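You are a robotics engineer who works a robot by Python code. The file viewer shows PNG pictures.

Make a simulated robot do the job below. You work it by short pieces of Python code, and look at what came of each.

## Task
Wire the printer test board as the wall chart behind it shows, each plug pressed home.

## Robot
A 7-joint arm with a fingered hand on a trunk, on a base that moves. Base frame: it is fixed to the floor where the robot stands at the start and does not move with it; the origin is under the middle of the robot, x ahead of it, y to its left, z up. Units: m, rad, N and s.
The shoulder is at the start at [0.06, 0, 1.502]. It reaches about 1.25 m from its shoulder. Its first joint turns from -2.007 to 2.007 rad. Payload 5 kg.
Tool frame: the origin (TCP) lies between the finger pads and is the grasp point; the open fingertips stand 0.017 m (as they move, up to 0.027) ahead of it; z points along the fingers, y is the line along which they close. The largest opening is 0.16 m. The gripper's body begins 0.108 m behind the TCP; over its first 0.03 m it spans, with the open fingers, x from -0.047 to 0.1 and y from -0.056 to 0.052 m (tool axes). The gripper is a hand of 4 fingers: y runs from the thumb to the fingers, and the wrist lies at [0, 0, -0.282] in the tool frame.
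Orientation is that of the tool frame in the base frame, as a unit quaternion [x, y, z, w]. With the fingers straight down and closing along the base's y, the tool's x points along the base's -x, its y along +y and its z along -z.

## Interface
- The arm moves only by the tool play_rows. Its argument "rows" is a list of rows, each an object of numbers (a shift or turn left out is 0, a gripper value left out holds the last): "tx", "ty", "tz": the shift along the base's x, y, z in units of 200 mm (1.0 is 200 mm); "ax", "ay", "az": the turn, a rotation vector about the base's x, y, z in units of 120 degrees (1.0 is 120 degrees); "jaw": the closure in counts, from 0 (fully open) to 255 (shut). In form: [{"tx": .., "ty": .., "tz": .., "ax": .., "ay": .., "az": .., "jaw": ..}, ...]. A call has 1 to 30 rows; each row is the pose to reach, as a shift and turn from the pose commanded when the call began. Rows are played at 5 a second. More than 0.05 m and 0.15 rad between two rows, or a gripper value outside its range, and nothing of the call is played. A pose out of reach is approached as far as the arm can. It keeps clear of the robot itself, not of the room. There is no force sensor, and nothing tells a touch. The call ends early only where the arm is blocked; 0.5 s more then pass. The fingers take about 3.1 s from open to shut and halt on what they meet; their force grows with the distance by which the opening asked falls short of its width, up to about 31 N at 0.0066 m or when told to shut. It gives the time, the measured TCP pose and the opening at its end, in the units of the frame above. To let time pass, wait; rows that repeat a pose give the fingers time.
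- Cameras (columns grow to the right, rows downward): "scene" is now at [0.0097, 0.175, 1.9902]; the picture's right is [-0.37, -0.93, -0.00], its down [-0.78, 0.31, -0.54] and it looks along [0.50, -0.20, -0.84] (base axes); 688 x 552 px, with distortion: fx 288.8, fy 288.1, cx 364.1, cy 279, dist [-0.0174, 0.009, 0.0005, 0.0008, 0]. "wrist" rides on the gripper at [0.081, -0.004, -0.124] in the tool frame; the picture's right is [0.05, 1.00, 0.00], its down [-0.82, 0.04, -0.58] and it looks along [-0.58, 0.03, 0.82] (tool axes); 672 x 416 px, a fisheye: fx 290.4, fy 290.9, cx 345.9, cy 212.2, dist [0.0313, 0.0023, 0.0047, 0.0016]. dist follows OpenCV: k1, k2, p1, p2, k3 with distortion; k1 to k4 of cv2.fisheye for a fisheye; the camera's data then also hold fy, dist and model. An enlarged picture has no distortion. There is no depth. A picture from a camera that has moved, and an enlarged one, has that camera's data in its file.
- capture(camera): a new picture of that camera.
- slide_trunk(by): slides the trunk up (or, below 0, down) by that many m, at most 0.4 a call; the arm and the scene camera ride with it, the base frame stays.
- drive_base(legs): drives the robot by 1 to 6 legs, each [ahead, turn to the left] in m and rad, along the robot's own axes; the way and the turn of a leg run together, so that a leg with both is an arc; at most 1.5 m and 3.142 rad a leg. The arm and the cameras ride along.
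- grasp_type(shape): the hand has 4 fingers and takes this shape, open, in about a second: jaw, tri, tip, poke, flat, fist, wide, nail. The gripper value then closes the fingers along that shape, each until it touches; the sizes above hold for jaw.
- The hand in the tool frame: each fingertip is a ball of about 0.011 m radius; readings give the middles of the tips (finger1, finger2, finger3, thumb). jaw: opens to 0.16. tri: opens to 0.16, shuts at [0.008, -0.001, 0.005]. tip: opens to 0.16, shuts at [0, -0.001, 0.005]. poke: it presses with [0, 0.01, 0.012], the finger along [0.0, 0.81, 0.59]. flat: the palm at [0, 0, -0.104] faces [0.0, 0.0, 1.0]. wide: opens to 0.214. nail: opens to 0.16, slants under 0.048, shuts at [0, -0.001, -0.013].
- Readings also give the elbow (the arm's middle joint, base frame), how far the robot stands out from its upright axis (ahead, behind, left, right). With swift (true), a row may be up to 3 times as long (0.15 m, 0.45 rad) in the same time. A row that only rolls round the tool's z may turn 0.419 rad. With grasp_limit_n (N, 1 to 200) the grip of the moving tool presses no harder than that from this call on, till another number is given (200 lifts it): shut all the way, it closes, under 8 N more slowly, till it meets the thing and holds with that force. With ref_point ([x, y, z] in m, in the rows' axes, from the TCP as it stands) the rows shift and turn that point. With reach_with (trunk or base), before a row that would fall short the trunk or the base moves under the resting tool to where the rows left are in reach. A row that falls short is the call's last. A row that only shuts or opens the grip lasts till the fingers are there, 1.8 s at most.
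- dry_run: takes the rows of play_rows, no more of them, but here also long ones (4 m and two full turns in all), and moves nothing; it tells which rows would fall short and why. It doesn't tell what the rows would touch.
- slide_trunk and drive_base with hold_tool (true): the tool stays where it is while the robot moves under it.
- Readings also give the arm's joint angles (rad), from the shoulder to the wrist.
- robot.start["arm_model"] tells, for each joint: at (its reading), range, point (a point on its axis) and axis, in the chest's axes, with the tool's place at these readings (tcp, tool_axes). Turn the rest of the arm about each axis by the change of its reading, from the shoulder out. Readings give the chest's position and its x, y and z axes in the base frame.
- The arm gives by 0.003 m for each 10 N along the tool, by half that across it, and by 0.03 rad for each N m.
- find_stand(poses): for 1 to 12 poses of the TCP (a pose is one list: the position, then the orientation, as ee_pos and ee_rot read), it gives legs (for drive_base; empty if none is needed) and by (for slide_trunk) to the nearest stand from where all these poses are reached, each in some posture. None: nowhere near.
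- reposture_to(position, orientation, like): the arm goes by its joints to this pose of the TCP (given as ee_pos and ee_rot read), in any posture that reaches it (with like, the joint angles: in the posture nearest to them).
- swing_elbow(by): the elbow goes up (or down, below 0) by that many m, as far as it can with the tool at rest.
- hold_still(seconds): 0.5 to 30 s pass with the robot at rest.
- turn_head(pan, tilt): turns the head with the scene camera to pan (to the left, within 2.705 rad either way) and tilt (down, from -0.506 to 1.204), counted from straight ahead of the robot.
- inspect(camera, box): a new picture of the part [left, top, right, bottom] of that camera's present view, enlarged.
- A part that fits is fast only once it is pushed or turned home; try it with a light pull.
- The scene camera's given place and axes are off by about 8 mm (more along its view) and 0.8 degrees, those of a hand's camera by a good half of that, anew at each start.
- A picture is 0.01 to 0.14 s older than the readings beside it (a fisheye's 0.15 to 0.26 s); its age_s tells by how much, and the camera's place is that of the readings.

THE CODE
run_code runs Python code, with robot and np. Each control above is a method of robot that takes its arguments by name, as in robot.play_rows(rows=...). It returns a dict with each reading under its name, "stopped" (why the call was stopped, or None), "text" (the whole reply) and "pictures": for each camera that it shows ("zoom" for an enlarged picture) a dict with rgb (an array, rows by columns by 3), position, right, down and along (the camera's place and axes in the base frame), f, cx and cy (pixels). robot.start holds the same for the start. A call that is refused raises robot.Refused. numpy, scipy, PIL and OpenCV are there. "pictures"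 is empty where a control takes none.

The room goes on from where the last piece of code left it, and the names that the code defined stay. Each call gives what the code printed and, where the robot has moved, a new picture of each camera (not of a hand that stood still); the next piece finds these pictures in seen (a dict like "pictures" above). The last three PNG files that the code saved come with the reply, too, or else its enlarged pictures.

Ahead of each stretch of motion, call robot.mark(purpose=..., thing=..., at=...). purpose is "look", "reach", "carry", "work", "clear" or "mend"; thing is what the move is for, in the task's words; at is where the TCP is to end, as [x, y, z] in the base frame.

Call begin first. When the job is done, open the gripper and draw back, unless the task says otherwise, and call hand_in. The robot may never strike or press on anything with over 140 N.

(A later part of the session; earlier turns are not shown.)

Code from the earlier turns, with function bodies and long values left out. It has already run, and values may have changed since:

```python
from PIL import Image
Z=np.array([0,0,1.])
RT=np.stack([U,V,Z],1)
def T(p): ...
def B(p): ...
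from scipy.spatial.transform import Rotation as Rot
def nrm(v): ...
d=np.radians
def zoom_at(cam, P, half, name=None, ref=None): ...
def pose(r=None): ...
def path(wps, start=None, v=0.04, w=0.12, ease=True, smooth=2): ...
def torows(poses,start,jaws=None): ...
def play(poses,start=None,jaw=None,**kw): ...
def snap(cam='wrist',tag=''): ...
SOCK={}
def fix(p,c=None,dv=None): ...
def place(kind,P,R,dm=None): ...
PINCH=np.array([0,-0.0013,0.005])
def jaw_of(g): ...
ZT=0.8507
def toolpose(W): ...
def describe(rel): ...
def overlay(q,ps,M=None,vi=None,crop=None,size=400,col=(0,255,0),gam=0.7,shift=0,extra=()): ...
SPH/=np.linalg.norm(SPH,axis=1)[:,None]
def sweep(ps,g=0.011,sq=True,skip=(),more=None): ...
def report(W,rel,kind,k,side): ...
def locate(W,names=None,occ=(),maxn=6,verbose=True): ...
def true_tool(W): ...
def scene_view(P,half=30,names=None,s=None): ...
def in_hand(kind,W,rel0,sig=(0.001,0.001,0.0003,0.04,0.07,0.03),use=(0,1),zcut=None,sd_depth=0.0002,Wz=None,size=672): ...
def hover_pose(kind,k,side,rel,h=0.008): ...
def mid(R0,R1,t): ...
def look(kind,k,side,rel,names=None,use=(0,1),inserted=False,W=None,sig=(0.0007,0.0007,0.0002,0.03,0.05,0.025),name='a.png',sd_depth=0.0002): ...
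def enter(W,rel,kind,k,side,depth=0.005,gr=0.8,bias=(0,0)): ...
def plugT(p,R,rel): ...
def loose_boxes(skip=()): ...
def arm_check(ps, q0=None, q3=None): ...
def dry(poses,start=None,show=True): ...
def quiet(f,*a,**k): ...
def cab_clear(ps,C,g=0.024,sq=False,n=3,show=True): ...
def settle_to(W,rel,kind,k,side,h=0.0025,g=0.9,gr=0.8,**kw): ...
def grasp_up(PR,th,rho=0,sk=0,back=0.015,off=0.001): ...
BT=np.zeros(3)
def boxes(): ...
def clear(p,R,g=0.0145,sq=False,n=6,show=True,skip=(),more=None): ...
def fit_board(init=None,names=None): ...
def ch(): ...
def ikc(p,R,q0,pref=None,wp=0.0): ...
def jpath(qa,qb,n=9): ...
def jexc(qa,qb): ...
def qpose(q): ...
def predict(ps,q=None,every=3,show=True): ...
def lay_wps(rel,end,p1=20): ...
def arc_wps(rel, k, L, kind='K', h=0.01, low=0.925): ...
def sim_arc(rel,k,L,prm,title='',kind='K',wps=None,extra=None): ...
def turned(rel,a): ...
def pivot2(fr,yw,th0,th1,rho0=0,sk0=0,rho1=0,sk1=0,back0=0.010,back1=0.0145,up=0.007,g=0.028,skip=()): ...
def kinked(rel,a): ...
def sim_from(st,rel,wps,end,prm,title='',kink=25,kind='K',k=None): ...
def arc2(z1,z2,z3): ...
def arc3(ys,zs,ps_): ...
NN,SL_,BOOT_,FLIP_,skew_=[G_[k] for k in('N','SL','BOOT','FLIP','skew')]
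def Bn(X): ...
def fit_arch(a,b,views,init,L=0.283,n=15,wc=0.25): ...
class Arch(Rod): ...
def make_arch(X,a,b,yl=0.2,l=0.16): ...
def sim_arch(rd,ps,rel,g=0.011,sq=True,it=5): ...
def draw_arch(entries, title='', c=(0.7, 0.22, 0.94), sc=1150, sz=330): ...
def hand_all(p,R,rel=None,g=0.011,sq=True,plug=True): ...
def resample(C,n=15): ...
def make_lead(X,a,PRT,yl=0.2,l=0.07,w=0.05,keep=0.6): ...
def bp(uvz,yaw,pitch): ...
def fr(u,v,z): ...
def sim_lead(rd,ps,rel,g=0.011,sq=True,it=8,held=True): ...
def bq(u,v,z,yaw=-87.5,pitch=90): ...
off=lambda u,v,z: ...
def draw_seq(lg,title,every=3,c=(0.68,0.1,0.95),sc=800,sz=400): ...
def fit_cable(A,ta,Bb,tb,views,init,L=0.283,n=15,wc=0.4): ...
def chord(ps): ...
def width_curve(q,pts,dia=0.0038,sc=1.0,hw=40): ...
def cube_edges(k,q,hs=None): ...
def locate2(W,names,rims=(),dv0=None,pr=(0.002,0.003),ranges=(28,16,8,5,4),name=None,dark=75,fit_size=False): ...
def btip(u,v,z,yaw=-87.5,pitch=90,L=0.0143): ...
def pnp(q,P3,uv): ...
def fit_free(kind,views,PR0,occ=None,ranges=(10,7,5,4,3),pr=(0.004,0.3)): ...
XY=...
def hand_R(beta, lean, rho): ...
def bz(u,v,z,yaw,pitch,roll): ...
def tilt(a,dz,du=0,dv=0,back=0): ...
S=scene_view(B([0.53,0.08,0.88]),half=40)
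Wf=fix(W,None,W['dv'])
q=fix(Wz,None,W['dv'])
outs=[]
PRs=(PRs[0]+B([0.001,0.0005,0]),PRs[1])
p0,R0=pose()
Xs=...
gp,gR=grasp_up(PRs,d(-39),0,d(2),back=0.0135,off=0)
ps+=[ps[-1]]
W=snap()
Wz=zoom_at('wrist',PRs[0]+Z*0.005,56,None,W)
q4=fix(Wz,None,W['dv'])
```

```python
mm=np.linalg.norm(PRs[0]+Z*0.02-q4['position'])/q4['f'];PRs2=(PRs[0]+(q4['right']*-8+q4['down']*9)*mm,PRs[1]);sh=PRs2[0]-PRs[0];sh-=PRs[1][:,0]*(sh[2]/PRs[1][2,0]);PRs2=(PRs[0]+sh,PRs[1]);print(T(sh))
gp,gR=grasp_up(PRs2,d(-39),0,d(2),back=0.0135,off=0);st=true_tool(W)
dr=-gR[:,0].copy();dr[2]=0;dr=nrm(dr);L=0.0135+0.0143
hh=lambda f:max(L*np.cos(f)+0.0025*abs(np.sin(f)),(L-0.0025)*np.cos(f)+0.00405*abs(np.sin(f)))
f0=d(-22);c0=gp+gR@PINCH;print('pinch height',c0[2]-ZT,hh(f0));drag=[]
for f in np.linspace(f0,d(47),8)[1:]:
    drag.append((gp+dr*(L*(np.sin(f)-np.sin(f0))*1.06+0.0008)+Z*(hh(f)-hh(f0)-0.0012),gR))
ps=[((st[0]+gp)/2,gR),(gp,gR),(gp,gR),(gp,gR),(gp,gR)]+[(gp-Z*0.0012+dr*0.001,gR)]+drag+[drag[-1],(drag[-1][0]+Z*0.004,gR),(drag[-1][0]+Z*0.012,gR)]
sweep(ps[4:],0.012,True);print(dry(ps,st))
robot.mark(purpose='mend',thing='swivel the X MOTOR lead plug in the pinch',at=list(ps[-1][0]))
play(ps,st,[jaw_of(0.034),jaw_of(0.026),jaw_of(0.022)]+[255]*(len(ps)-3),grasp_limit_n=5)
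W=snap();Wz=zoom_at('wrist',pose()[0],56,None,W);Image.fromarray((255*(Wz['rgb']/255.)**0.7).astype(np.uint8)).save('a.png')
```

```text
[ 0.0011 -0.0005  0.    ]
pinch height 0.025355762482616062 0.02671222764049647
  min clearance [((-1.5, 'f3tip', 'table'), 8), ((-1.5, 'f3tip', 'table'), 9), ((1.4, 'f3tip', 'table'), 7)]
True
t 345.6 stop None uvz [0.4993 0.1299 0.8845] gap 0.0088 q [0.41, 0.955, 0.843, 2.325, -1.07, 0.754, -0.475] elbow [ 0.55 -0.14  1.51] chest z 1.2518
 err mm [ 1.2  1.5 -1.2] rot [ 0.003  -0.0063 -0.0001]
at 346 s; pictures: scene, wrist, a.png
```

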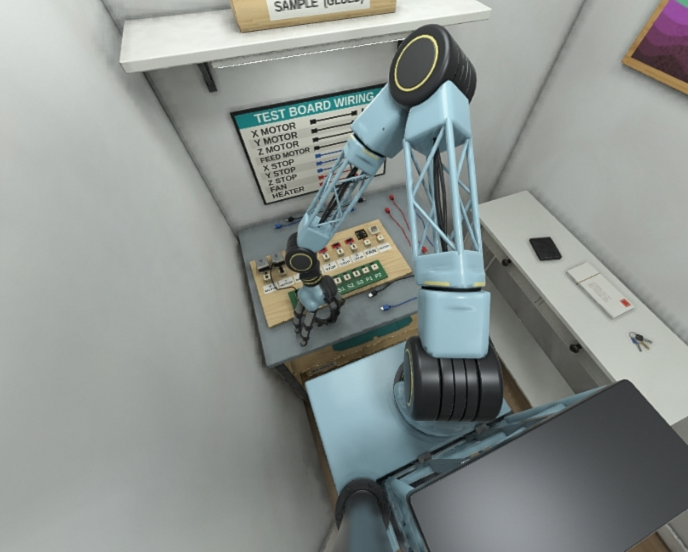

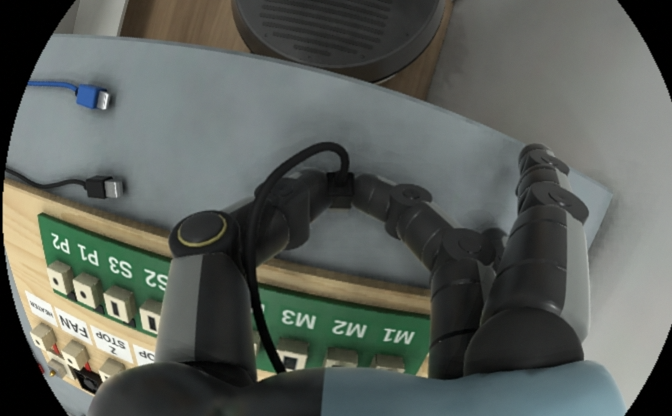

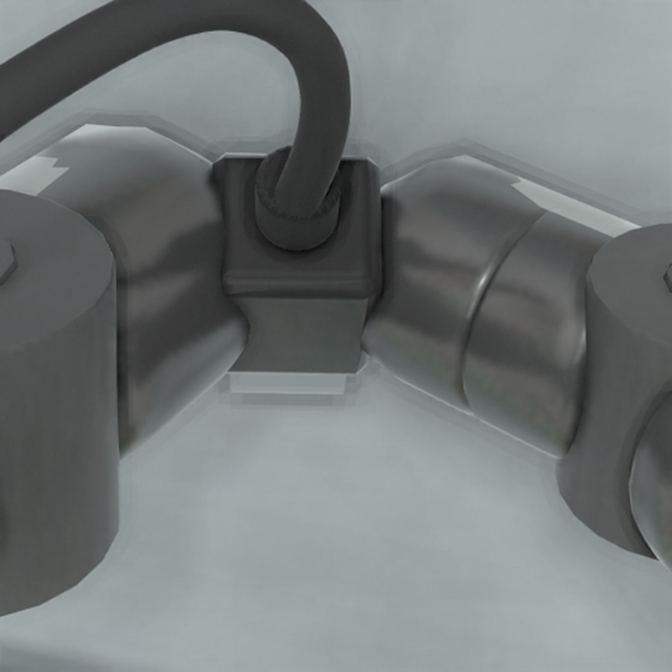

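```python
q=fix(Wz);P,R=toolpose(W);ft=np.array(W['rd']['fingertips']);occ=[P+R@ft[3]+SPH*0.013,P+R@ft[1]+SPH*0.011]
# here x of the plug runs away from the camera; z (front face) is up in the picture, +y (thumb side) is left
PRh=pnp(q,[(-.0199,.0058,.0055),(-.0199,-.0058,.0055),(-.0199,.0058,-.0055),(-.0199,-.0058,-.0055),(-.0259,0,0),(0,.0058,-.0071),(0,-.0058,-.0071),(.0118,.00585,-.00405),(.0118,-.00585,-.00405)],[(228,162),(366,162),(232,280),(365,282),(303,186),(236,371),(355,373),(230,392),(346,394)])
print(np.linalg.det(PRh[1]),T(PRh[0]))
PRh=fit_free('K',[q],PRh,occ=occ,ranges=(8,6,4,3));rel=(R.T@(PRh[0]-P),R.T@PRh[1]);describe(rel);print('tips in plug',np.round((ft[[3,1]]-rel[0])@rel[1]*1000,1),ft)
Image.fromarray(overlay(q,place('K',*PRh),size=600,crop=200)).save('a.png')
```

```text
1.0 [0.5042 0.1283 0.875 ]
front [0.5058 0.1288 0.8708] axis [ 0.65  0.11 -0.75] y [ 0.23 -0.97  0.06] z [-0.72 -0.21 -0.66] sd [0.1  0.04 0.3 ] rms 0.61 low 0.8594
 theta -58.0 rho -2.6 skew 1.6  pinch in plug mm [-13.1  -0.4  -1.5] tip in tool [-19.94  -2.45  19.17]
tips in plug [[-14.   15.   -2.1]
 [-13.2 -14.8  -0.6]] [[ 0.0304  0.1049  0.0002]
 [ 0.0005  0.0131  0.0065]
 [-0.0297  0.099   0.002 ]
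 [ 0.0004 -0.0166  0.0032]]
at 346 s; pictures: a.png
```

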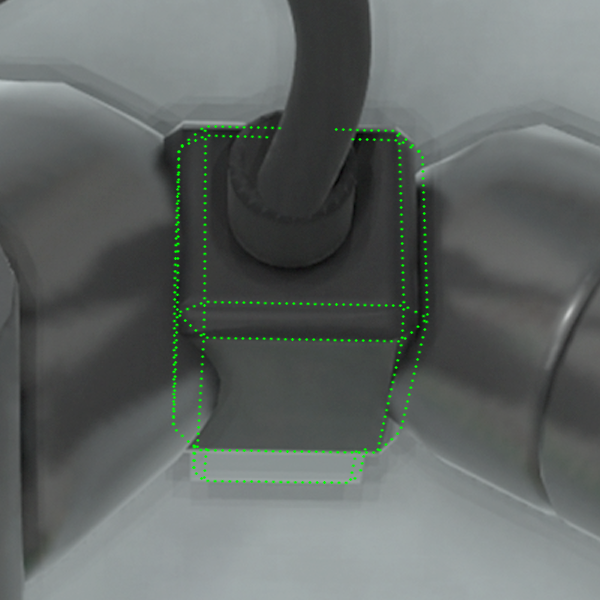

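```python
locate(W,['M1','M2','M3','M4','S1','S2','S3','P1','P2']);st=true_tool(W)
def edge_u(v): return 0.5535+(0.317-v)*(0.577-0.5535)/0.54
def hR(lean,rho=2,beta=-80): return hand_R(beta,lean,rho)
print(np.round(RT.T@st[1],2),np.round(RT.T@hR(-17,0,-78),2))
vv=0.06;e=edge_u(vv);L=0.0274
def pin(du,z,lean): R=hR(lean);return B([e+du,vv,z])-R@PINCH,R
w=[pin(-0.034,0.8795,-14),pin(-0.024,0.8765,-12),pin(-0.0195,0.8775,-11),pin(-0.0145,0.8812,-9),pin(-0.009,0.8835,-7),pin(-0.003,0.884,-4),pin(0.002,0.884,-2),pin(0.0055,0.884,0),pin(0.0055,0.884,0),pin(0.002,0.889,0),pin(-0.003,0.90,-1),pin(-0.006,0.912,-2)]
ps=path([(st[0]+B([0.008,-0.03,0.004]),mid(st[1],w[0][1],0.5)),w[0]],st,v=0.03,ease=False)+w[1:]
print([clear(p,R,0.011,True,show=False,more=loose_boxes())[0] for p,R in ps]);predict(ps,show=False);print(dry(ps,st))
```

```text
cam  M3:19/0.03 dv [ 0.61 -0.82  0.25  0.7   0.51 -0.17] sd [0.43 0.57 0.87]
[[-0.94 -0.22 -0.28]
 [-0.21  0.98 -0.07]
 [ 0.28 -0.01 -0.96]] [[-0.94 -0.21 -0.29]
 [-0.2   0.98 -0.06]
 [ 0.29  0.   -0.96]]
[(16.9, 'f3tip', 'table'), (17.7, 'f3tip', 'table'), (9.1, 'f3tip', 'board'), (-0.3, 'f3tip', 'board'), (-1.4, 'f3tip', 'board'), (2.1, 'f3tip', 'pcb'), (1.9, 'f3tip', 'pcb'), (3.4, 'f3tip', 'pcb'), (1.9, 'thtip', 'pcb'), (0.5, 'thtip', 'pcb'), (0.5, 'thtip', 'pcb'), (6.4, 'thtip', 'pcb'), (18.5, 'thtip', 'pcb'), (30.7, 'thtip', 'pcb')]
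  elbow max v -0.16 max u 0.54  min q6 0.50  q7 -0.62..-0.33  q5 -1.43..-1.08
True
at 346 s; pictures: scene, wrist, 1201_zoom.png, 1202_zoom.png, 1203_zoom.png
```

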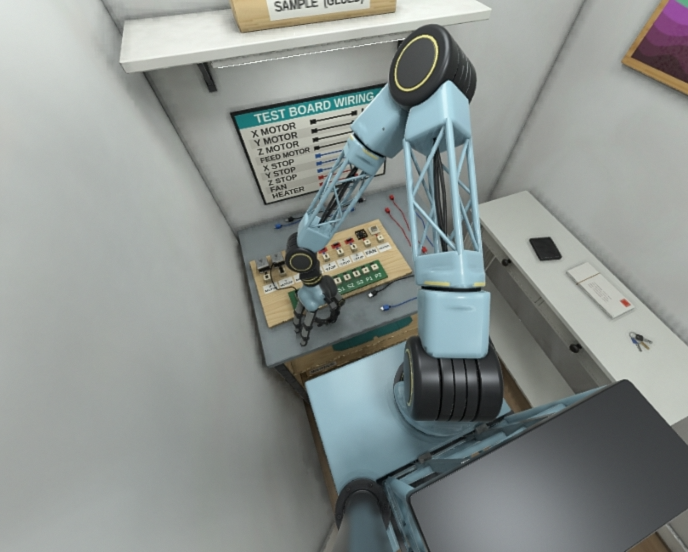

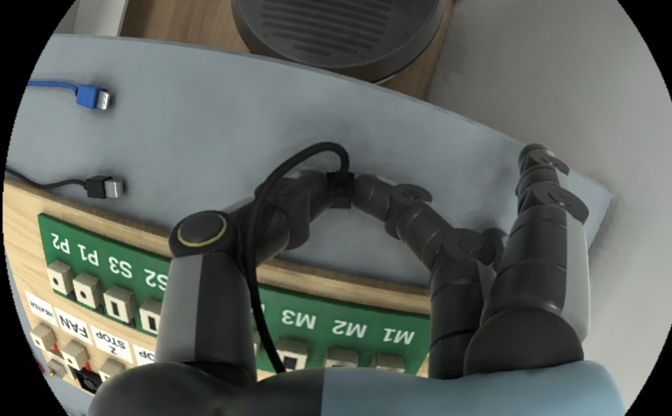

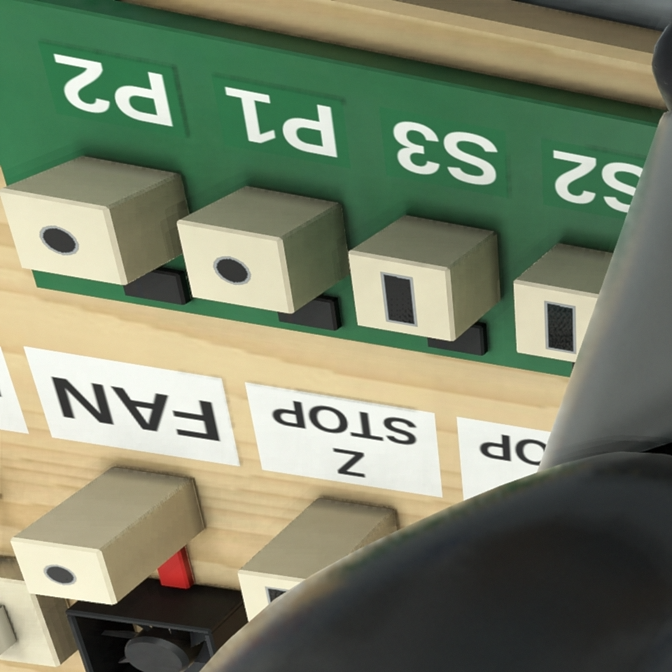

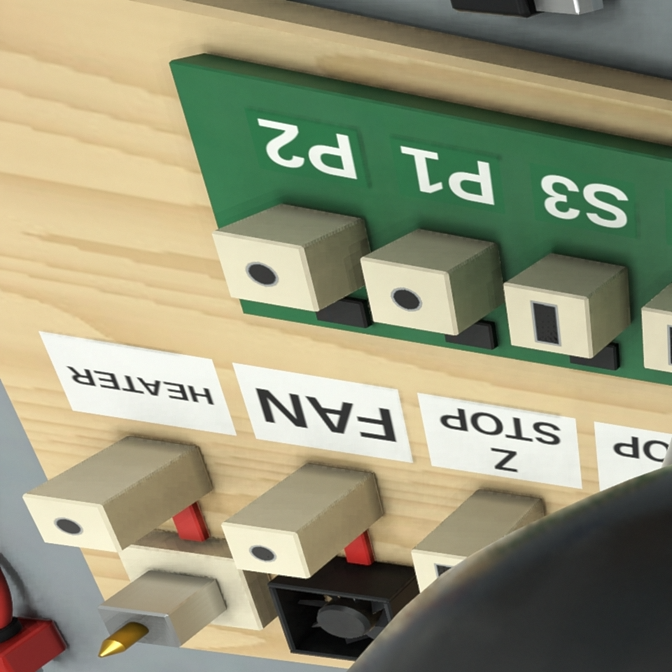

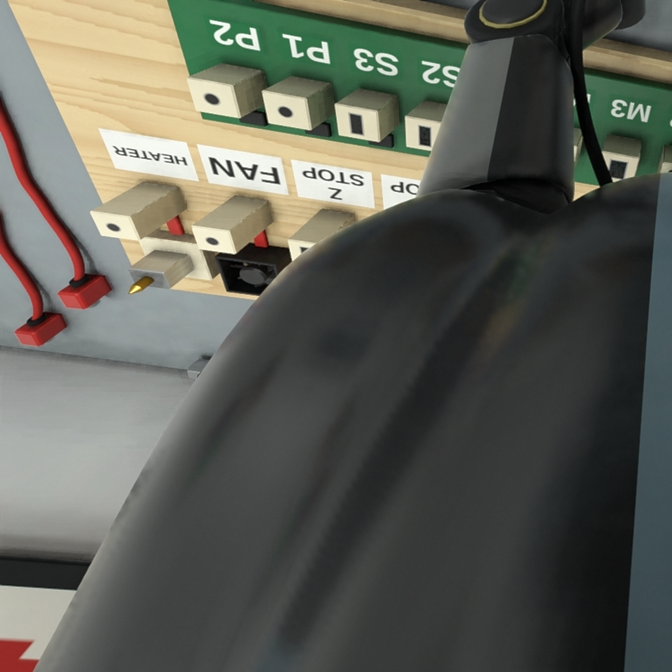

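```python
def pin(du,z,lean): R=hR(lean,4);return B([e+du,vv,z])-R@PINCH,R
w=[pin(-0.035,0.879,-11),pin(-0.026,0.8765,-9),pin(-0.021,0.8772,-8),pin(-0.016,0.8808,-7),pin(-0.010,0.8835,-5),pin(-0.004,0.8845,-3),pin(0.001,0.8845,-1),pin(0.005,0.8845,1),pin(0.005,0.8845,2),pin(0.002,0.889,2),pin(-0.003,0.90,1),pin(-0.006,0.912,0)]
ps=path([(st[0]+B([0.008,-0.03,0.004]),mid(st[1],w[0][1],0.5)),w[0]],st,v=0.03,ease=False)+w[1:]
print([clear(p,R,0.011,True,show=False,more=loose_boxes())[0] for p,R in ps]);predict(ps,show=False)
robot.mark(purpose='mend',thing='swivel the X MOTOR lead plug against the board edge',at=list(ps[-1][0]))
if dry(ps,st): play(ps,st,255,grasp_limit_n=5)
W=snap();Wz=zoom_at('wrist',pose()[0],56,None,W);Image.fromarray((255*(Wz['rgb']/255.)**0.7).astype(np.uint8)).save('a.png')
S=scene_view(B([0.58,0.10,0.92]),half=45);Image.fromarray(S['rgb']).save('b.png')
```

```text
[(18.8, 'f3tip', 'table'), (20.4, 'thtip', 'table'), (12.1, 'f3tip', 'board'), (4.5, 'f3tip', 'board'), (3.4, 'f3tip', 'board'), (5.9, 'f3tip', 'pcb'), (5.4, 'thtip', 'board'), (4.8, 'thtip', 'board'), (2.4, 'thtip', 'pcb'), (0.6, 'thtip', 'pcb'), (0.6, 'thtip', 'pcb'), (5.9, 'thtip', 'pcb'), (17.9, 'thtip', 'pcb'), (30.2, 'thtip', 'pcb')]
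  elbow max v -0.17 max u 0.53  min q6 0.44  q7 -0.60..-0.28  q5 -1.50..-1.10
t 348.9 stop None uvz [0.5604 0.0595 0.9158] gap 0.0073 q [0.614, 0.775, 0.796, 2.428, -1.325, 0.471, -0.428] elbow [ 0.47 -0.19  1.59] chest z 1.253
 err mm [ 1.9 -1.4 -1.3] rot [ 0.0005 -0.0014  0.0014]
scene ['XM', 'ZM', 'FM', 'XS', 'FAN', 'HEAT', 'P1', 'P2'] [ 0.03 -0.02 -0.24  0.09  0.16 -0.08]
at 349 s; pictures: scene, wrist, a.png, b.png
```

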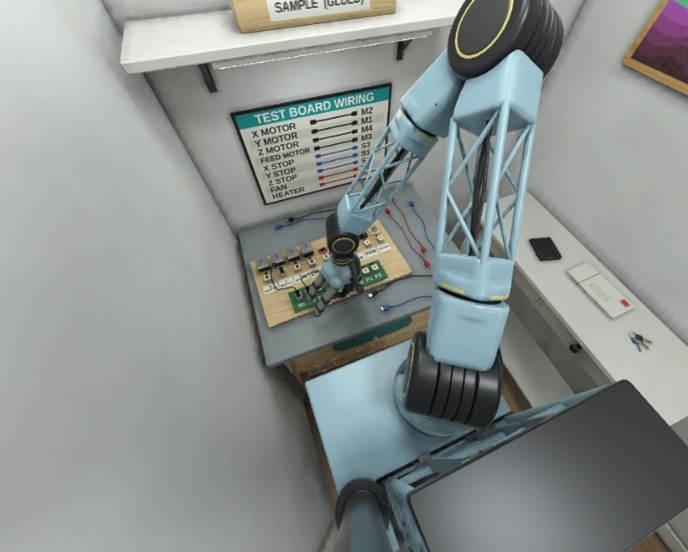

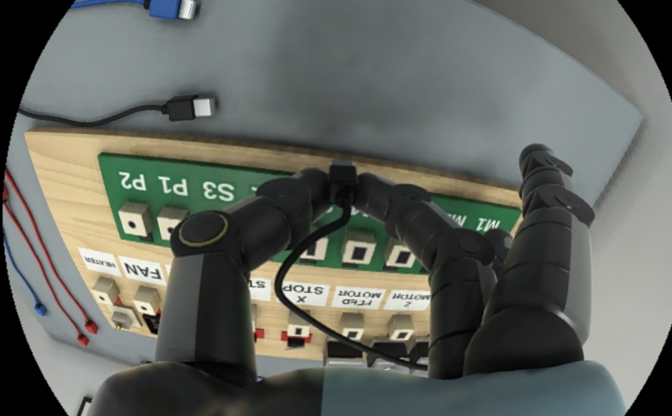

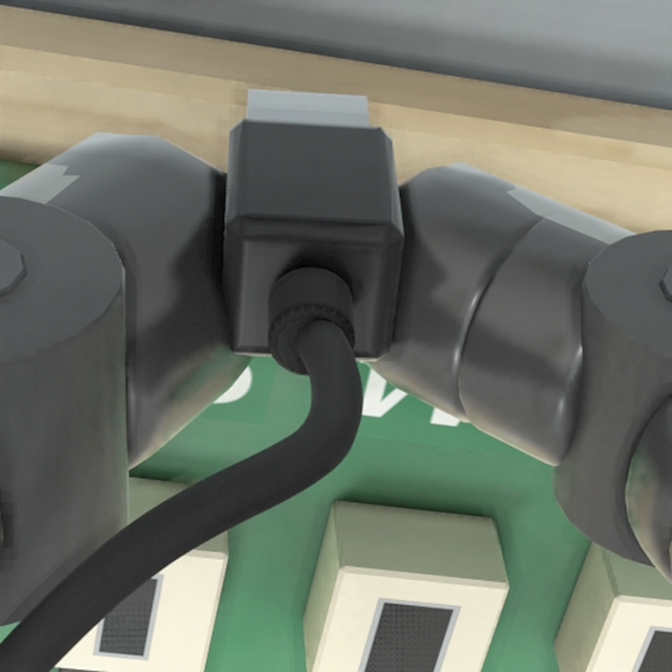

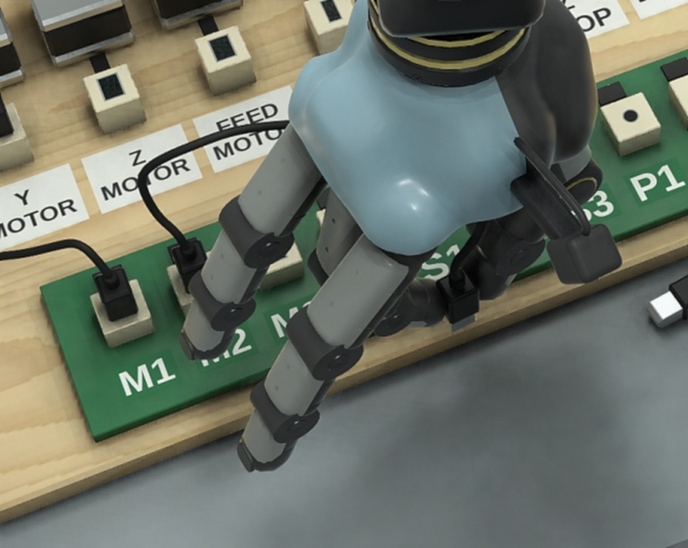

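```python
q=fix(Wz);P,R=toolpose(W);ft=np.array(W['rd']['fingertips']);occ=[P+R@ft[3]+SPH*0.013,P+R@ft[1]+SPH*0.011]
PRh=pnp(q,[(-.0199,.0058,.0055),(-.0199,-.0058,.0055),(-.0199,.0058,-.0055),(-.0199,-.0058,-.0055),(-.0259,0,0),(-.0005,.0058,.0071),(-.0005,-.0058,.0071),(.0118,.00585,.00405),(.0118,-.00585,.00405)],[(243,238),(386,244),(248,345),(378,348),(312,340),(244,120),(380,127),(248,89),(368,96)])
PRh=fit_free('K',[q],PRh,occ=occ,ranges=(8,6,4,3));rel=(R.T@(PRh[0]-P),R.T@PRh[1]);describe(rel);print('tips in plug',np.round((ft[[3,1]]-rel[0])@rel[1]*1000,1),ft)
Image.fromarray(overlay(q,place('K',*PRh),size=600,crop=200)).save('a.png')
print(fit_board(names=['ZM','FM','XS','FAN','HEAT','P1','P2','XM']),BT)
```

```text
front [0.5558 0.0574 0.9046] axis [-0.02  0.04 -1.  ] y [ 0.15 -0.99 -0.04] z [-0.99 -0.15  0.01] sd [0.12 0.03 0.23] rms 0.60 low 0.8925
 theta 0.9 rho 1.4 skew 1.6  pinch in plug mm [-6.4 -0.3 -5.8] tip in tool [ 6.04 -1.92 22.64]
tips in plug [[ -6.3  14.1  -6.2]
 [ -5.6 -13.7  -5.1]] [[ 0.0294  0.1041 -0.0004]
 [ 0.0004  0.0121  0.0062]
 [-0.0305  0.102   0.002 ]
 [-0.0001 -0.0157  0.0047]]
['ZM', 'FM', 'XS', 'FAN', 'HEAT', 'P1', 'P2', 'XM'] shift mm [-11.97   4.77] turn deg 2.46 rms mm 0.10
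[-0.012   0.0048  0.0429] [-0.0121  0.0048  0.0431]
at 349 s; pictures: a.png
```

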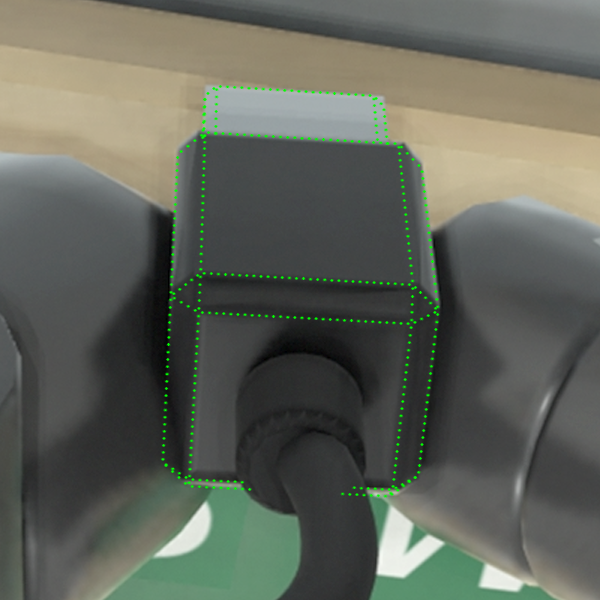

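```python
p0,R0=pose();hp=hover_pose('K','XM','R',rel,0.010)
print(np.degrees(Rot.from_matrix(plugT(p0,R0,rel)[1]).as_euler('ZYX')))
h1=bq(0.60,0.0,0.935,-135,75)
w=[h1,bq(0.665,-0.06,0.94,-100,50),bq(0.745,-0.075,0.94,-75,36),bq(0.812,-0.02,0.942,-62,38),bq(0.852,0.075,0.945,-62,55),bq(0.85,0.15,0.955,-70,72),bq(0.828,0.22,0.965,-76,86),bq(0.79,0.272,0.96,-84,90)]
ps=path(w,v=0.035,w=0.13);sweep(ps,more=loose_boxes());print(chord(ps));predict(ps);arm_check(ps);cab_clear(ps,XY,0.011,True);print(dry(ps),len(ps))
fin=hover_pose('K','XM','R',rel,-0.008);clear(*fin,0.009,True,skip=('XM',));clear(*fin,0.009,True)
```

```text
[119.3486  87.4338 -69.4251]
  min clearance [((21.1, 'f3tip', 'P1'), 14), ((21.7, 'f3tip', 'P2'), 15), ((26.0, 'f3tip', 'P1'), 13)]
[0.126 0.132 0.138 0.145 0.153 0.161 0.168 0.177 0.186 0.196 0.204 0.212 0.221 0.231 0.24  0.247 0.247 0.245 0.243 0.241 0.238 0.234 0.233 0.23
 0.226 0.223 0.217 0.211 0.209]
0 [ 0.65  0.79  0.83  2.41 -1.26  0.52 -0.55] [ 0.47 -0.2   1.58] 
3 [ 0.71  0.86  0.94  2.28 -1.09  0.82 -1.07] [ 0.47 -0.23  1.56] 
6 [ 0.64  0.91  0.93  2.17 -1.1   1.05 -1.4 ] [ 0.5  -0.21  1.54] 
9 [ 0.5   0.94  0.85  2.09 -1.2   1.26 -1.6 ] [ 0.54 -0.17  1.52] 
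12 [ 0.37  0.97  0.75  2.05 -1.37  1.39 -1.76] [ 0.56 -0.13  1.51] 
15 [ 0.26  1.01  0.65  2.04 -1.63  1.44 -1.88] [ 0.58 -0.09  1.49] 
18 [ 0.23  1.01  0.7   1.93 -1.69  1.35 -2.09] [ 0.59 -0.07  1.49] 
21 [ 0.26  1.06  0.87  1.75 -1.46  1.26 -2.3 ] [ 0.59 -0.08  1.47] 
24 [ 0.32  1.12  1.05  1.64 -1.21  1.22 -2.34] [ 0.6  -0.11  1.45] 
27 [ 0.31  1.14  1.11  1.68 -1.12  1.12 -2.13] [ 0.6  -0.1   1.44] 
28 [ 0.31  1.14  1.11  1.7  -1.11  1.1  -2.1 ] [ 0.6  -0.1   1.44] 
  elbow max v -0.07 max u 0.60  min q6 0.52  q7 -2.35..-0.55  q5 -1.72..-1.08
  wrist max z near shelf 1.257 max u 0.829 max v 0.274
  cable [(np.float64(26.4), 25, 'f3tip', [0.742, 0.232, 0.937]), (np.float64(35.0), 24, 'f3tip', [0.74, 0.223, 0.932]), (np.float64(35.9), 28, 'f2tip', [0.749, 0.252, 0.93])]
True 29
   [(2.1, 'thd', 'motXM'), (5.1, 'thm', 'shaftXM'), (18.7, 'thtip', 'board'), (19.8, 'f2tip', 'board'), (22.9, 'f1tip', 'board'), (23.9, 'f3tip', 'board')]
   [(-0.8, 'thtip', 'XM'), (0.6, 'f2tip', 'XM'), (2.1, 'thd', 'motXM'), (5.1, 'thm', 'shaftXM'), (18.7, 'thtip', 'board'), (19.8, 'f2tip', 'board')]
at 349 s; pictures: scene, wrist
```

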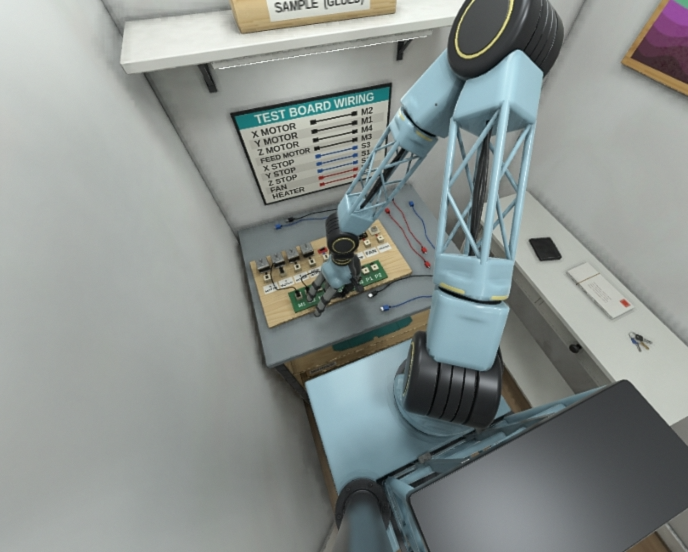

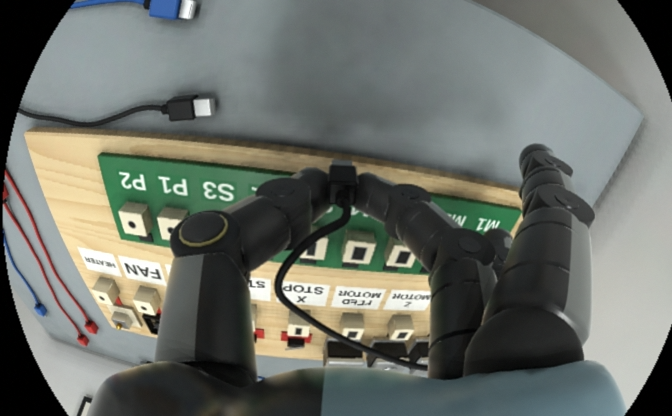

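```python
w=[h1,bq(0.665,-0.045,0.94,-100,60),bq(0.74,-0.055,0.942,-78,52),bq(0.805,-0.005,0.944,-68,52),bq(0.845,0.08,0.947,-66,62),bq(0.845,0.155,0.955,-72,76),bq(0.825,0.22,0.962,-78,87),bq(0.785,0.272,0.955,-85,90)]
ps=path(w,v=0.04,w=0.14);sweep(ps,more=loose_boxes());print(chord(ps).max(),len(ps));predict(ps,show=False);cab_clear(ps,XY,0.011,True)
robot.mark(purpose='carry',thing='X MOTOR lead plug to the X MOTOR socket',at=list(hp[0]))
if dry(ps): play(ps,None,255,grasp_limit_n=14)
W=snap();rel,im=in_hand('K',W,rel);S=scene_view(B([0.72,0.23,0.93]),half=45);Image.fromarray(im).save('a.png');Image.fromarray(S['rgb']).save('b.png')
```

```text
min clearance [((30.7, 'thtip', 'shaftXM'), 24), ((30.9, 'thtip', 'pcb'), 0), ((31.2, 'f3tip', 'P1'), 13)]
0.235 25
  elbow max v -0.10 max u 0.60  min q6 0.52  q7 -2.35..-0.55  q5 -1.55..-1.08
  cable [(np.float64(24.2), 21, 'f3tip', [0.741, 0.229, 0.936]), (np.float64(30.3), 24, 'f2tip', [0.749, 0.252, 0.93]), (np.float64(32.3), 23, 'f2tip', [0.749, 0.252, 0.93])]
t 354.4 stop None uvz [0.7831 0.2772 0.9661] gap 0.0056 q [0.304, 1.14, 1.107, 1.712, -1.129, 1.094, -2.061] elbow [ 0.6  -0.1   1.44] chest z 1.253
 err mm [ 0.  -0.3 -0.4] rot [-0.008  -0.0058  0.0036]
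search 0.62 (next 0.59) [  0.1   0.2   0.2 -19.6 -14.9  47. ]
d [-0.02 -0.02 -0.01 -1.68 -3.52 -2.21] depth -0.0 rms 0.38 n 73
 theta 2.0 rho 0.2 skew 4.1  pinch in plug mm [-6.6 -0.1 -5.7] tip in tool [ 6.34 -2.68 22.65]
scene ['XM', 'ZM', 'FM', 'XS', 'YS', 'ZS', 'FAN', 'HEAT', 'M3', 'M4', 'S1', 'S2', 'S3', 'P1', 'P2'] [-0.13 -0.01 -0.06  0.1   0.03 -0.15]
at 354 s; pictures: scene, wrist, a.png, b.png
```

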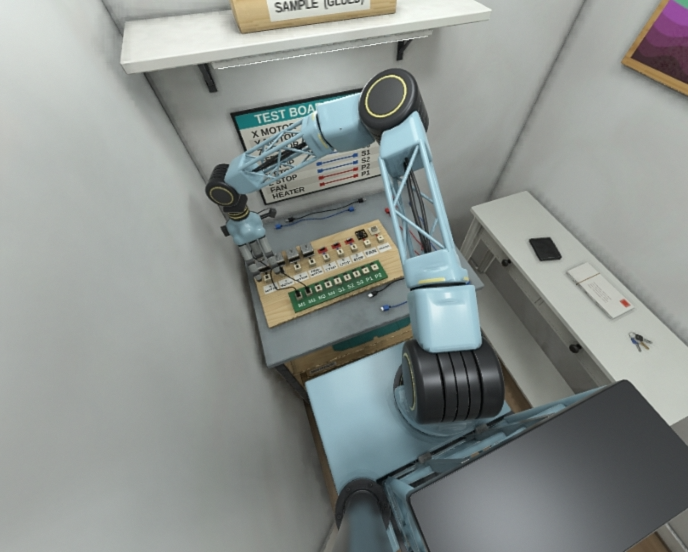

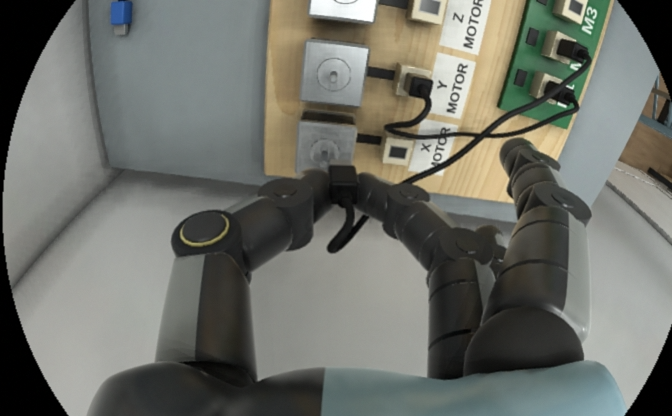

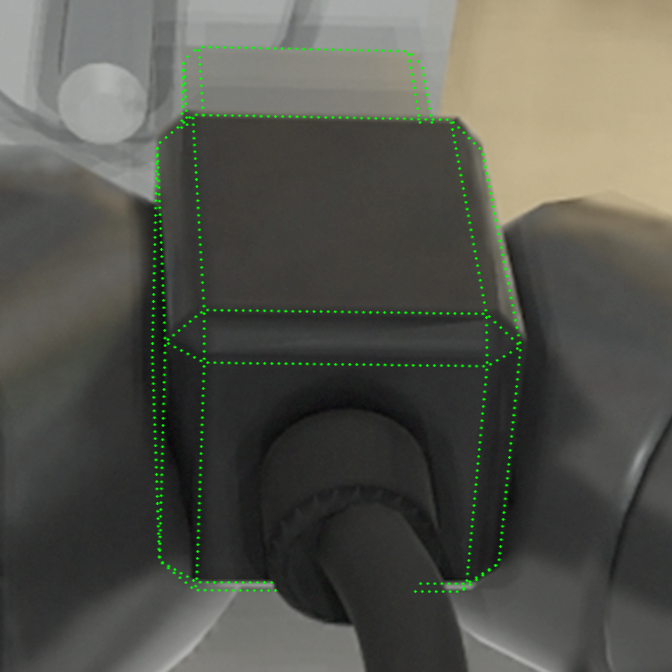

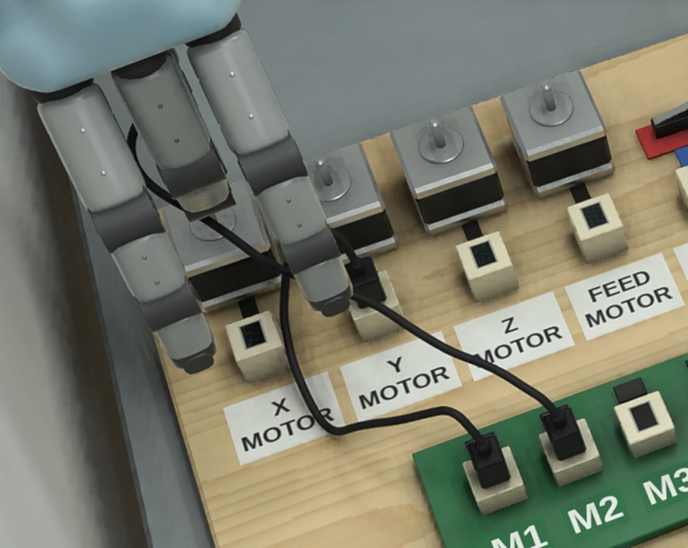

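```python
hp=hover_pose('K','XM','R',rel,0.007)
ps=path([(hp[0]+B([0.012,-0.001,0.022]),hp[1]),hp],v=0.03);ps+=[ps[-1]];sweep(ps,skip=('XM',))
if dry(ps): play(ps,None,255)
W,rel=look('K','XM','R',rel,names=['XM','ZM','FM','M3'])
print(W['dv']);x=locate2(dict(W),['XM','YM'],rims=['XM'],dv0=W['dv'],ranges=(16,10,6,4),name='b.png')
```

```text
min clearance [((9.8, 'thtip', 'motXM'), 4), ((9.8, 'thtip', 'motXM'), 5), ((12.2, 'thtip', 'motXM'), 3)]
t 355.9 stop None uvz [0.7347 0.2855 0.9184] gap 0.0056 q [0.3, 1.18, 1.07, 1.792, -1.143, 1.018, -1.925] elbow [ 0.61 -0.1   1.42] chest z 1.2531
 err mm [-0.4 -0.7  0.5] rot [ 0.0023  0.006  -0.0035]
search 0.65 (next 0.65) [  0.1  -0.5   0.2  -0.4  -7.2 -12.2]
d [-0.01 -0.07 -0.02  0.36 -2.52 -3.97] depth -0.02 rms 0.43 n 75
 theta 2.6 rho 0.2 skew 3.2  pinch in plug mm [-6.8 -0.6 -5.6] tip in tool [ 6.44 -2.94 22.75]
cam  XM:17/0.01 dv [ 0.87 -0.93 -0.37  0.69  0.59  0.17] sd [0.35 0.38 0.95]
tip - socket mm [-1.33 -1.19  8.29] front [-1.05 -1.07 20.11] rot err deg [-0.55  1.35 -0.08]
[ 0.0009 -0.0009 -0.0004  0.0007  0.0006  0.0002]
cam dv [ 1.04 -1.39 -0.38 -0.91 -1.26 -0.89 10.8  10.9 ] sd [0.43 0.43 0.15] rms 0.48 [49, 49]
at 356 s; pictures: scene, wrist, a.png, b.png
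```

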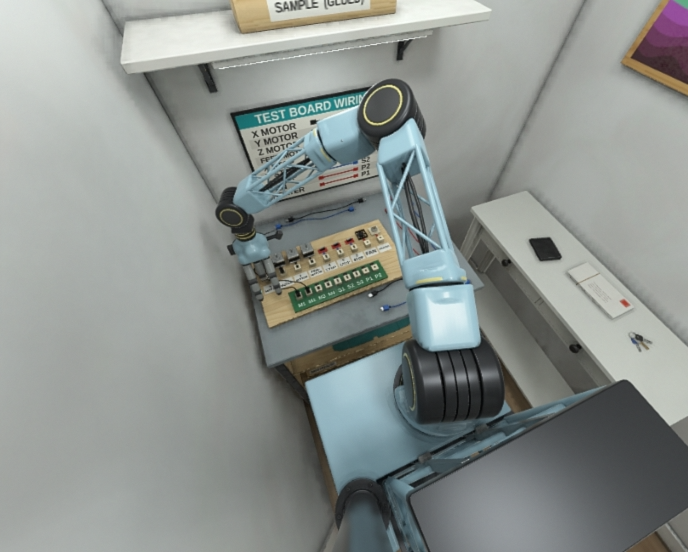

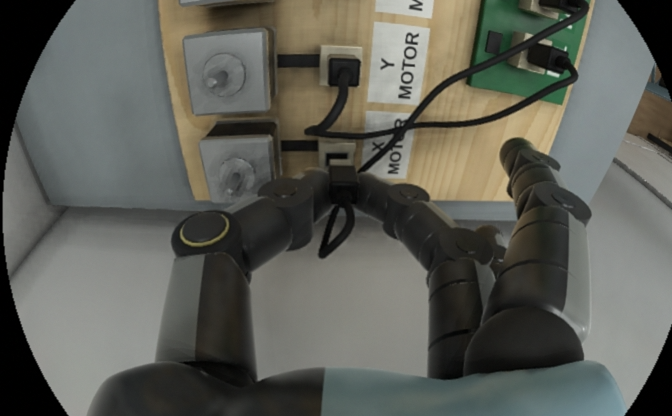

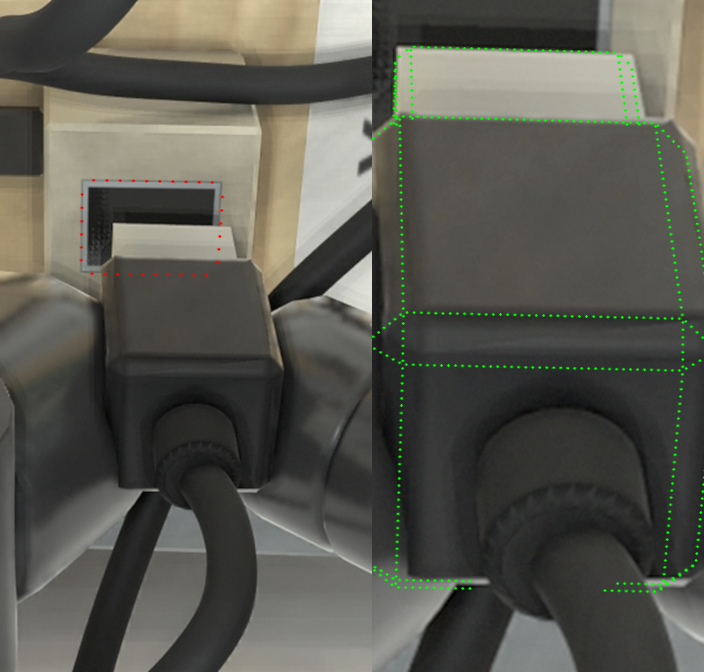

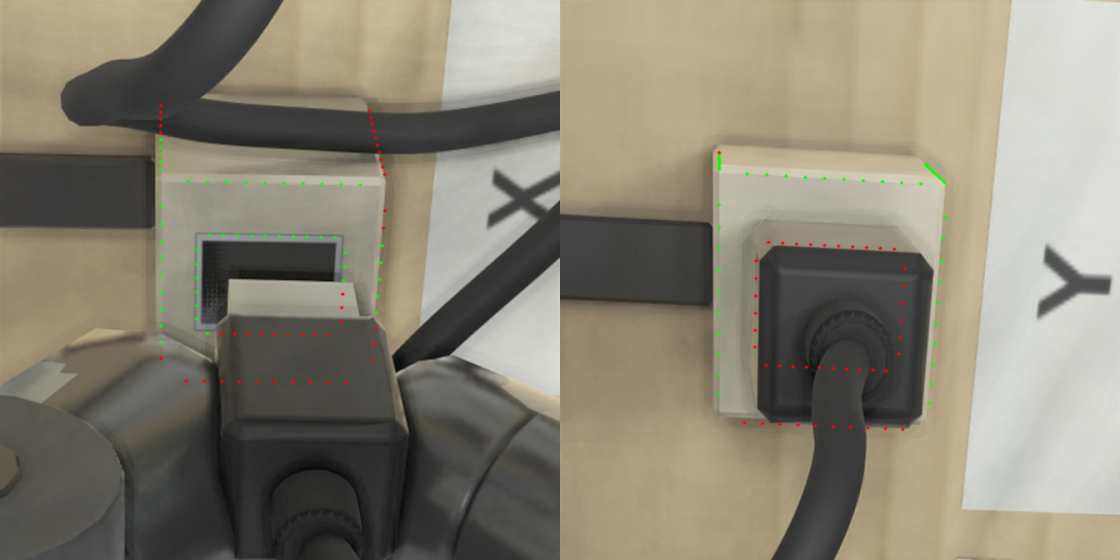

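```python
Wz=W['z'];q=fix(Wz,None,W['dv']);Image.fromarray((255*(Wz['rgb']/255.)**0.7).astype(np.uint8)).save('a.png')
print(np.round(width_curve(q,[(445,290),(470,267),(500,241),(530,214)],dia=0.004,hw=26)-np.r_[SOCK['XM'],0],4))
print(np.round(width_curve(q,[(240,660),(255,620),(272,575),(290,530)],dia=0.004,hw=30)-np.r_[SOCK['XM'],0],4))
print(np.round(width_curve(q,[(370,530),(384,570),(380,615)],dia=0.004,hw=34)-np.r_[SOCK['XM'],0],4))
S=scene_view(B([0.72,0.27,0.90]),half=22);Image.fromarray(S['rgb']).save('b.png')
```

```text
[[-0.0249  0.0326 -0.0475 28.5   ]
 [-0.0174  0.0007  0.0058 38.75  ]
 [-0.0202 -0.0022  0.0053 39.    ]
 [-0.023  -0.0052  0.0049 39.25  ]]
[[ 0.0048  0.0336  0.0304 39.25  ]
 [ 0.0036  0.0308  0.0271 39.    ]
 [ 0.002   0.0284  0.0226 38.5   ]
 [ 0.0003  0.0245  0.0199 38.5   ]]
[[-0.0029 -0.0025  0.0546 51.25  ]
 [-0.0034  0.0001  0.0567 51.25  ]
 [-0.0024  0.0004  0.0615 52.75  ]]
scene ['ZM', 'FM', 'XS', 'YS', 'ZS', 'FAN', 'HEAT', 'M3', 'M4', 'S1', 'S2', 'S3', 'P1', 'P2'] [-0.04 -0.04 -0.11  0.09  0.14  0.01]
at 356 s; pictures: a.png, b.png
```

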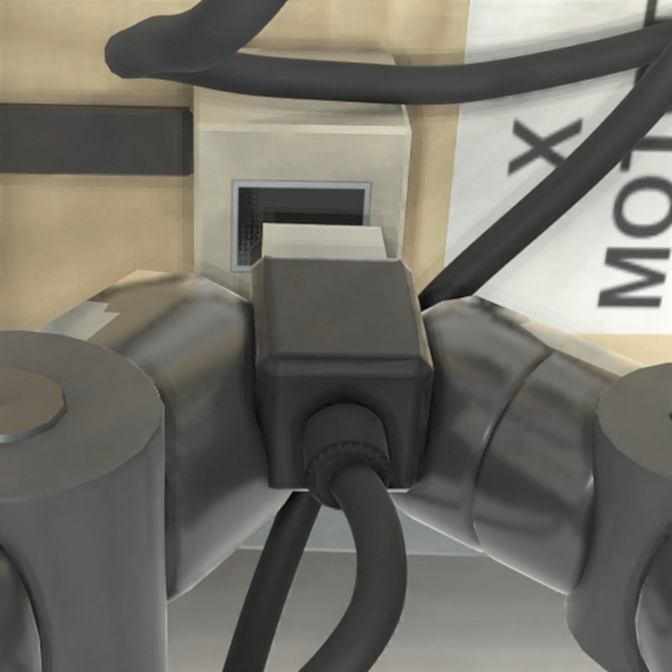

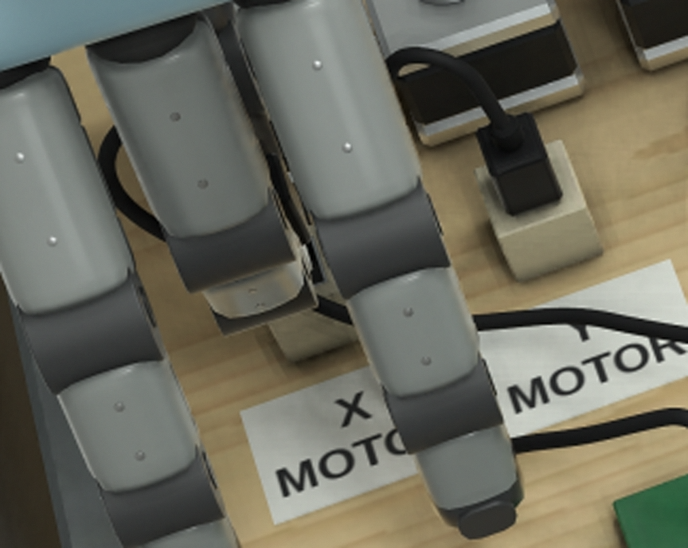

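```python
def look2(kind,k,side,rel,cubes,dv0=None,**kw):
    W,rel2=quiet(look,kind,k,side,rel,**kw);e1=quiet(report,W,rel2,kind,k,side)[0]
    quiet(locate2,W,cubes,rims=[k],dv0=W['dv'] if dv0 is None else dv0,ranges=(14,9,6,4),name='b.png');describe(rel2);print('rim only',np.round(e1*1000,2),'dv',np.round(W['dv']*1000,2));report(W,rel2,kind,k,side);return W,rel2
W['dv']=(W['dv']+x[:6])/2
robot.mark(purpose='work',thing='X MOTOR lead plug into the X MOTOR socket',at=list(hover_pose('K','XM','R',rel,-0.007)[0]))
settle_to(W,rel,'K','XM','R',h=0.004)
W,rel=look2('K','XM','R',rel,['XM','YM'],names=['XM'])
```

```text
t 356.8 stop None uvz [0.7348 0.2879 0.9145] gap 0.0056 q [0.298, 1.178, 1.063, 1.801, -1.164, 0.995, -1.909] elbow [ 0.61 -0.1   1.42] chest z 1.2531
 theta 2.5 rho 0.8 skew 4.0  pinch in plug mm [-6.7 -0.5 -5.7] tip in tool [ 6.51 -2.95 22.62]
rim only [0.18 0.95 3.9 ] dv [ 0.63 -1.33  0.19 -3.44  0.67  0.49]
tip - socket mm [0.03 0.78 2.71] front [-0.06  0.74 14.54] rot err deg [ 0.22 -0.43 -0.82]
at 357 s; pictures: scene, wrist, a.png, b.png
```

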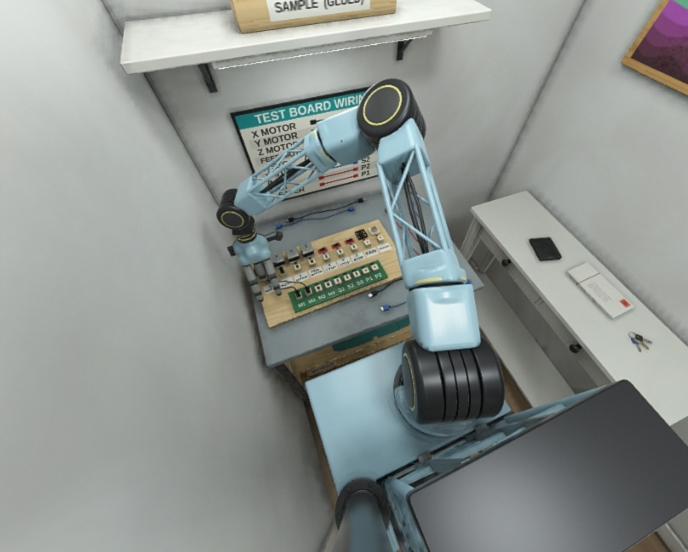

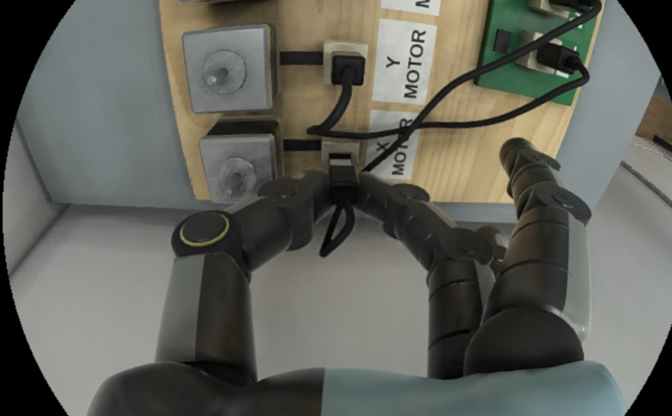

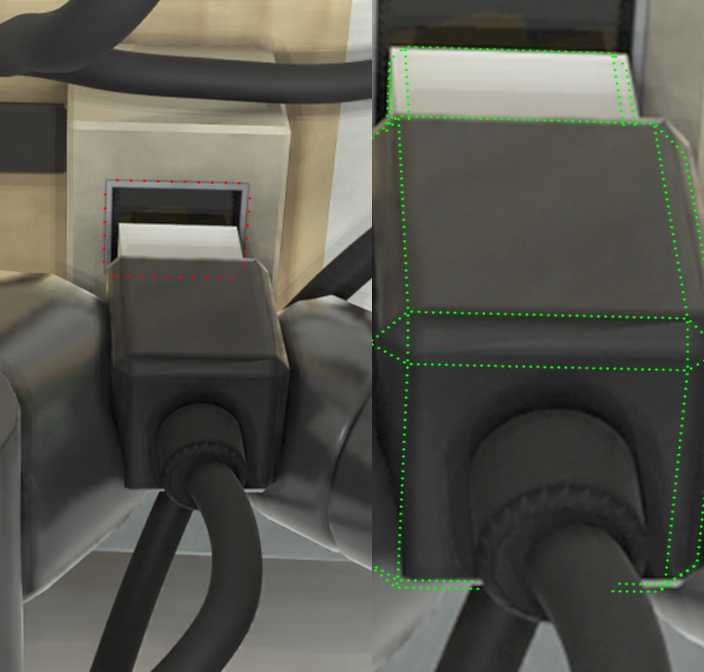

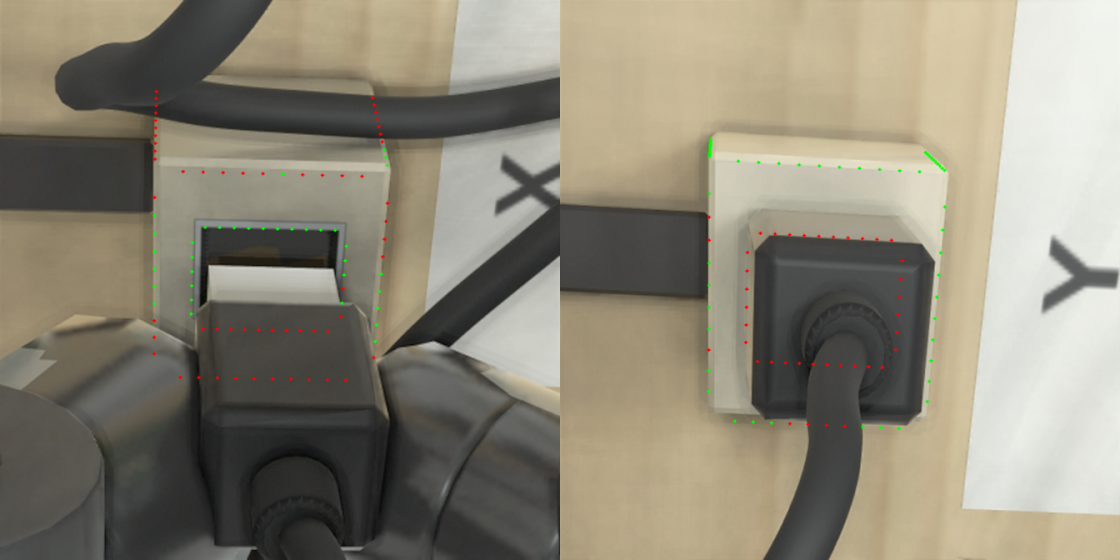

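```python
locate(W,['XM']);enter(W,rel,'K','XM','R',depth=0.0072)
W,rel2=look('K','XM','R',rel,inserted=True,names=['XM'])
x=locate2(W,['XM','YM'],dv0=W['dv'],ranges=(14,9,6,4),name='b.png');report(W,rel2,'K','XM','R');
```

```text
cam  XM:19/0.06 dv [ 0.61  0.11 -0.58 -0.01  0.43  0.09] sd [0.34 0.37 0.9 ]
tip - socket mm [0.15 0.95 3.91] front [ 0.06  0.95 15.74] rot err deg [ 0.02 -0.47 -0.8 ]
t 358.2 stop None uvz [0.7346 0.2866 0.9059] gap 0.006 q [0.291, 1.187, 1.051, 1.798, -1.171, 0.988, -1.916] elbow [ 0.61 -0.1   1.42] chest z 1.2532
search 0.74 (next -) [  0.3   0.5   0.1   0.3 -96.3  17.3]
d [ 0.   -0.11  0.   11.87  1.67 23.79] depth 0.0 rms 0.42 n 39
 theta 8.0 rho 1.9 skew 6.2  pinch in plug mm [-7.  -0.1 -6. ] tip in tool [ 8.44 -3.21 22.16]
cam  dv [0. 0. 0. 0. 0. 0.] sd [1. 1. 1.]
tip - socket mm [ 1.4  -0.51 -4.33] front [0.79 0.6  7.43] rot err deg [-5.35 -2.98 -0.94]
cam dv [ 0.79  0.97 -1.03  2.56  0.57  0.88 10.79 10.9 ] sd [0.41 0.43 0.16] rms 0.54 [28, 50]
tip - socket mm [ 0.59 -0.84 -3.08] front [-0.01  0.3   8.68] rot err deg [-5.51 -2.94 -0.95]
at 358 s; pictures: scene, wrist, a.png, b.png
```

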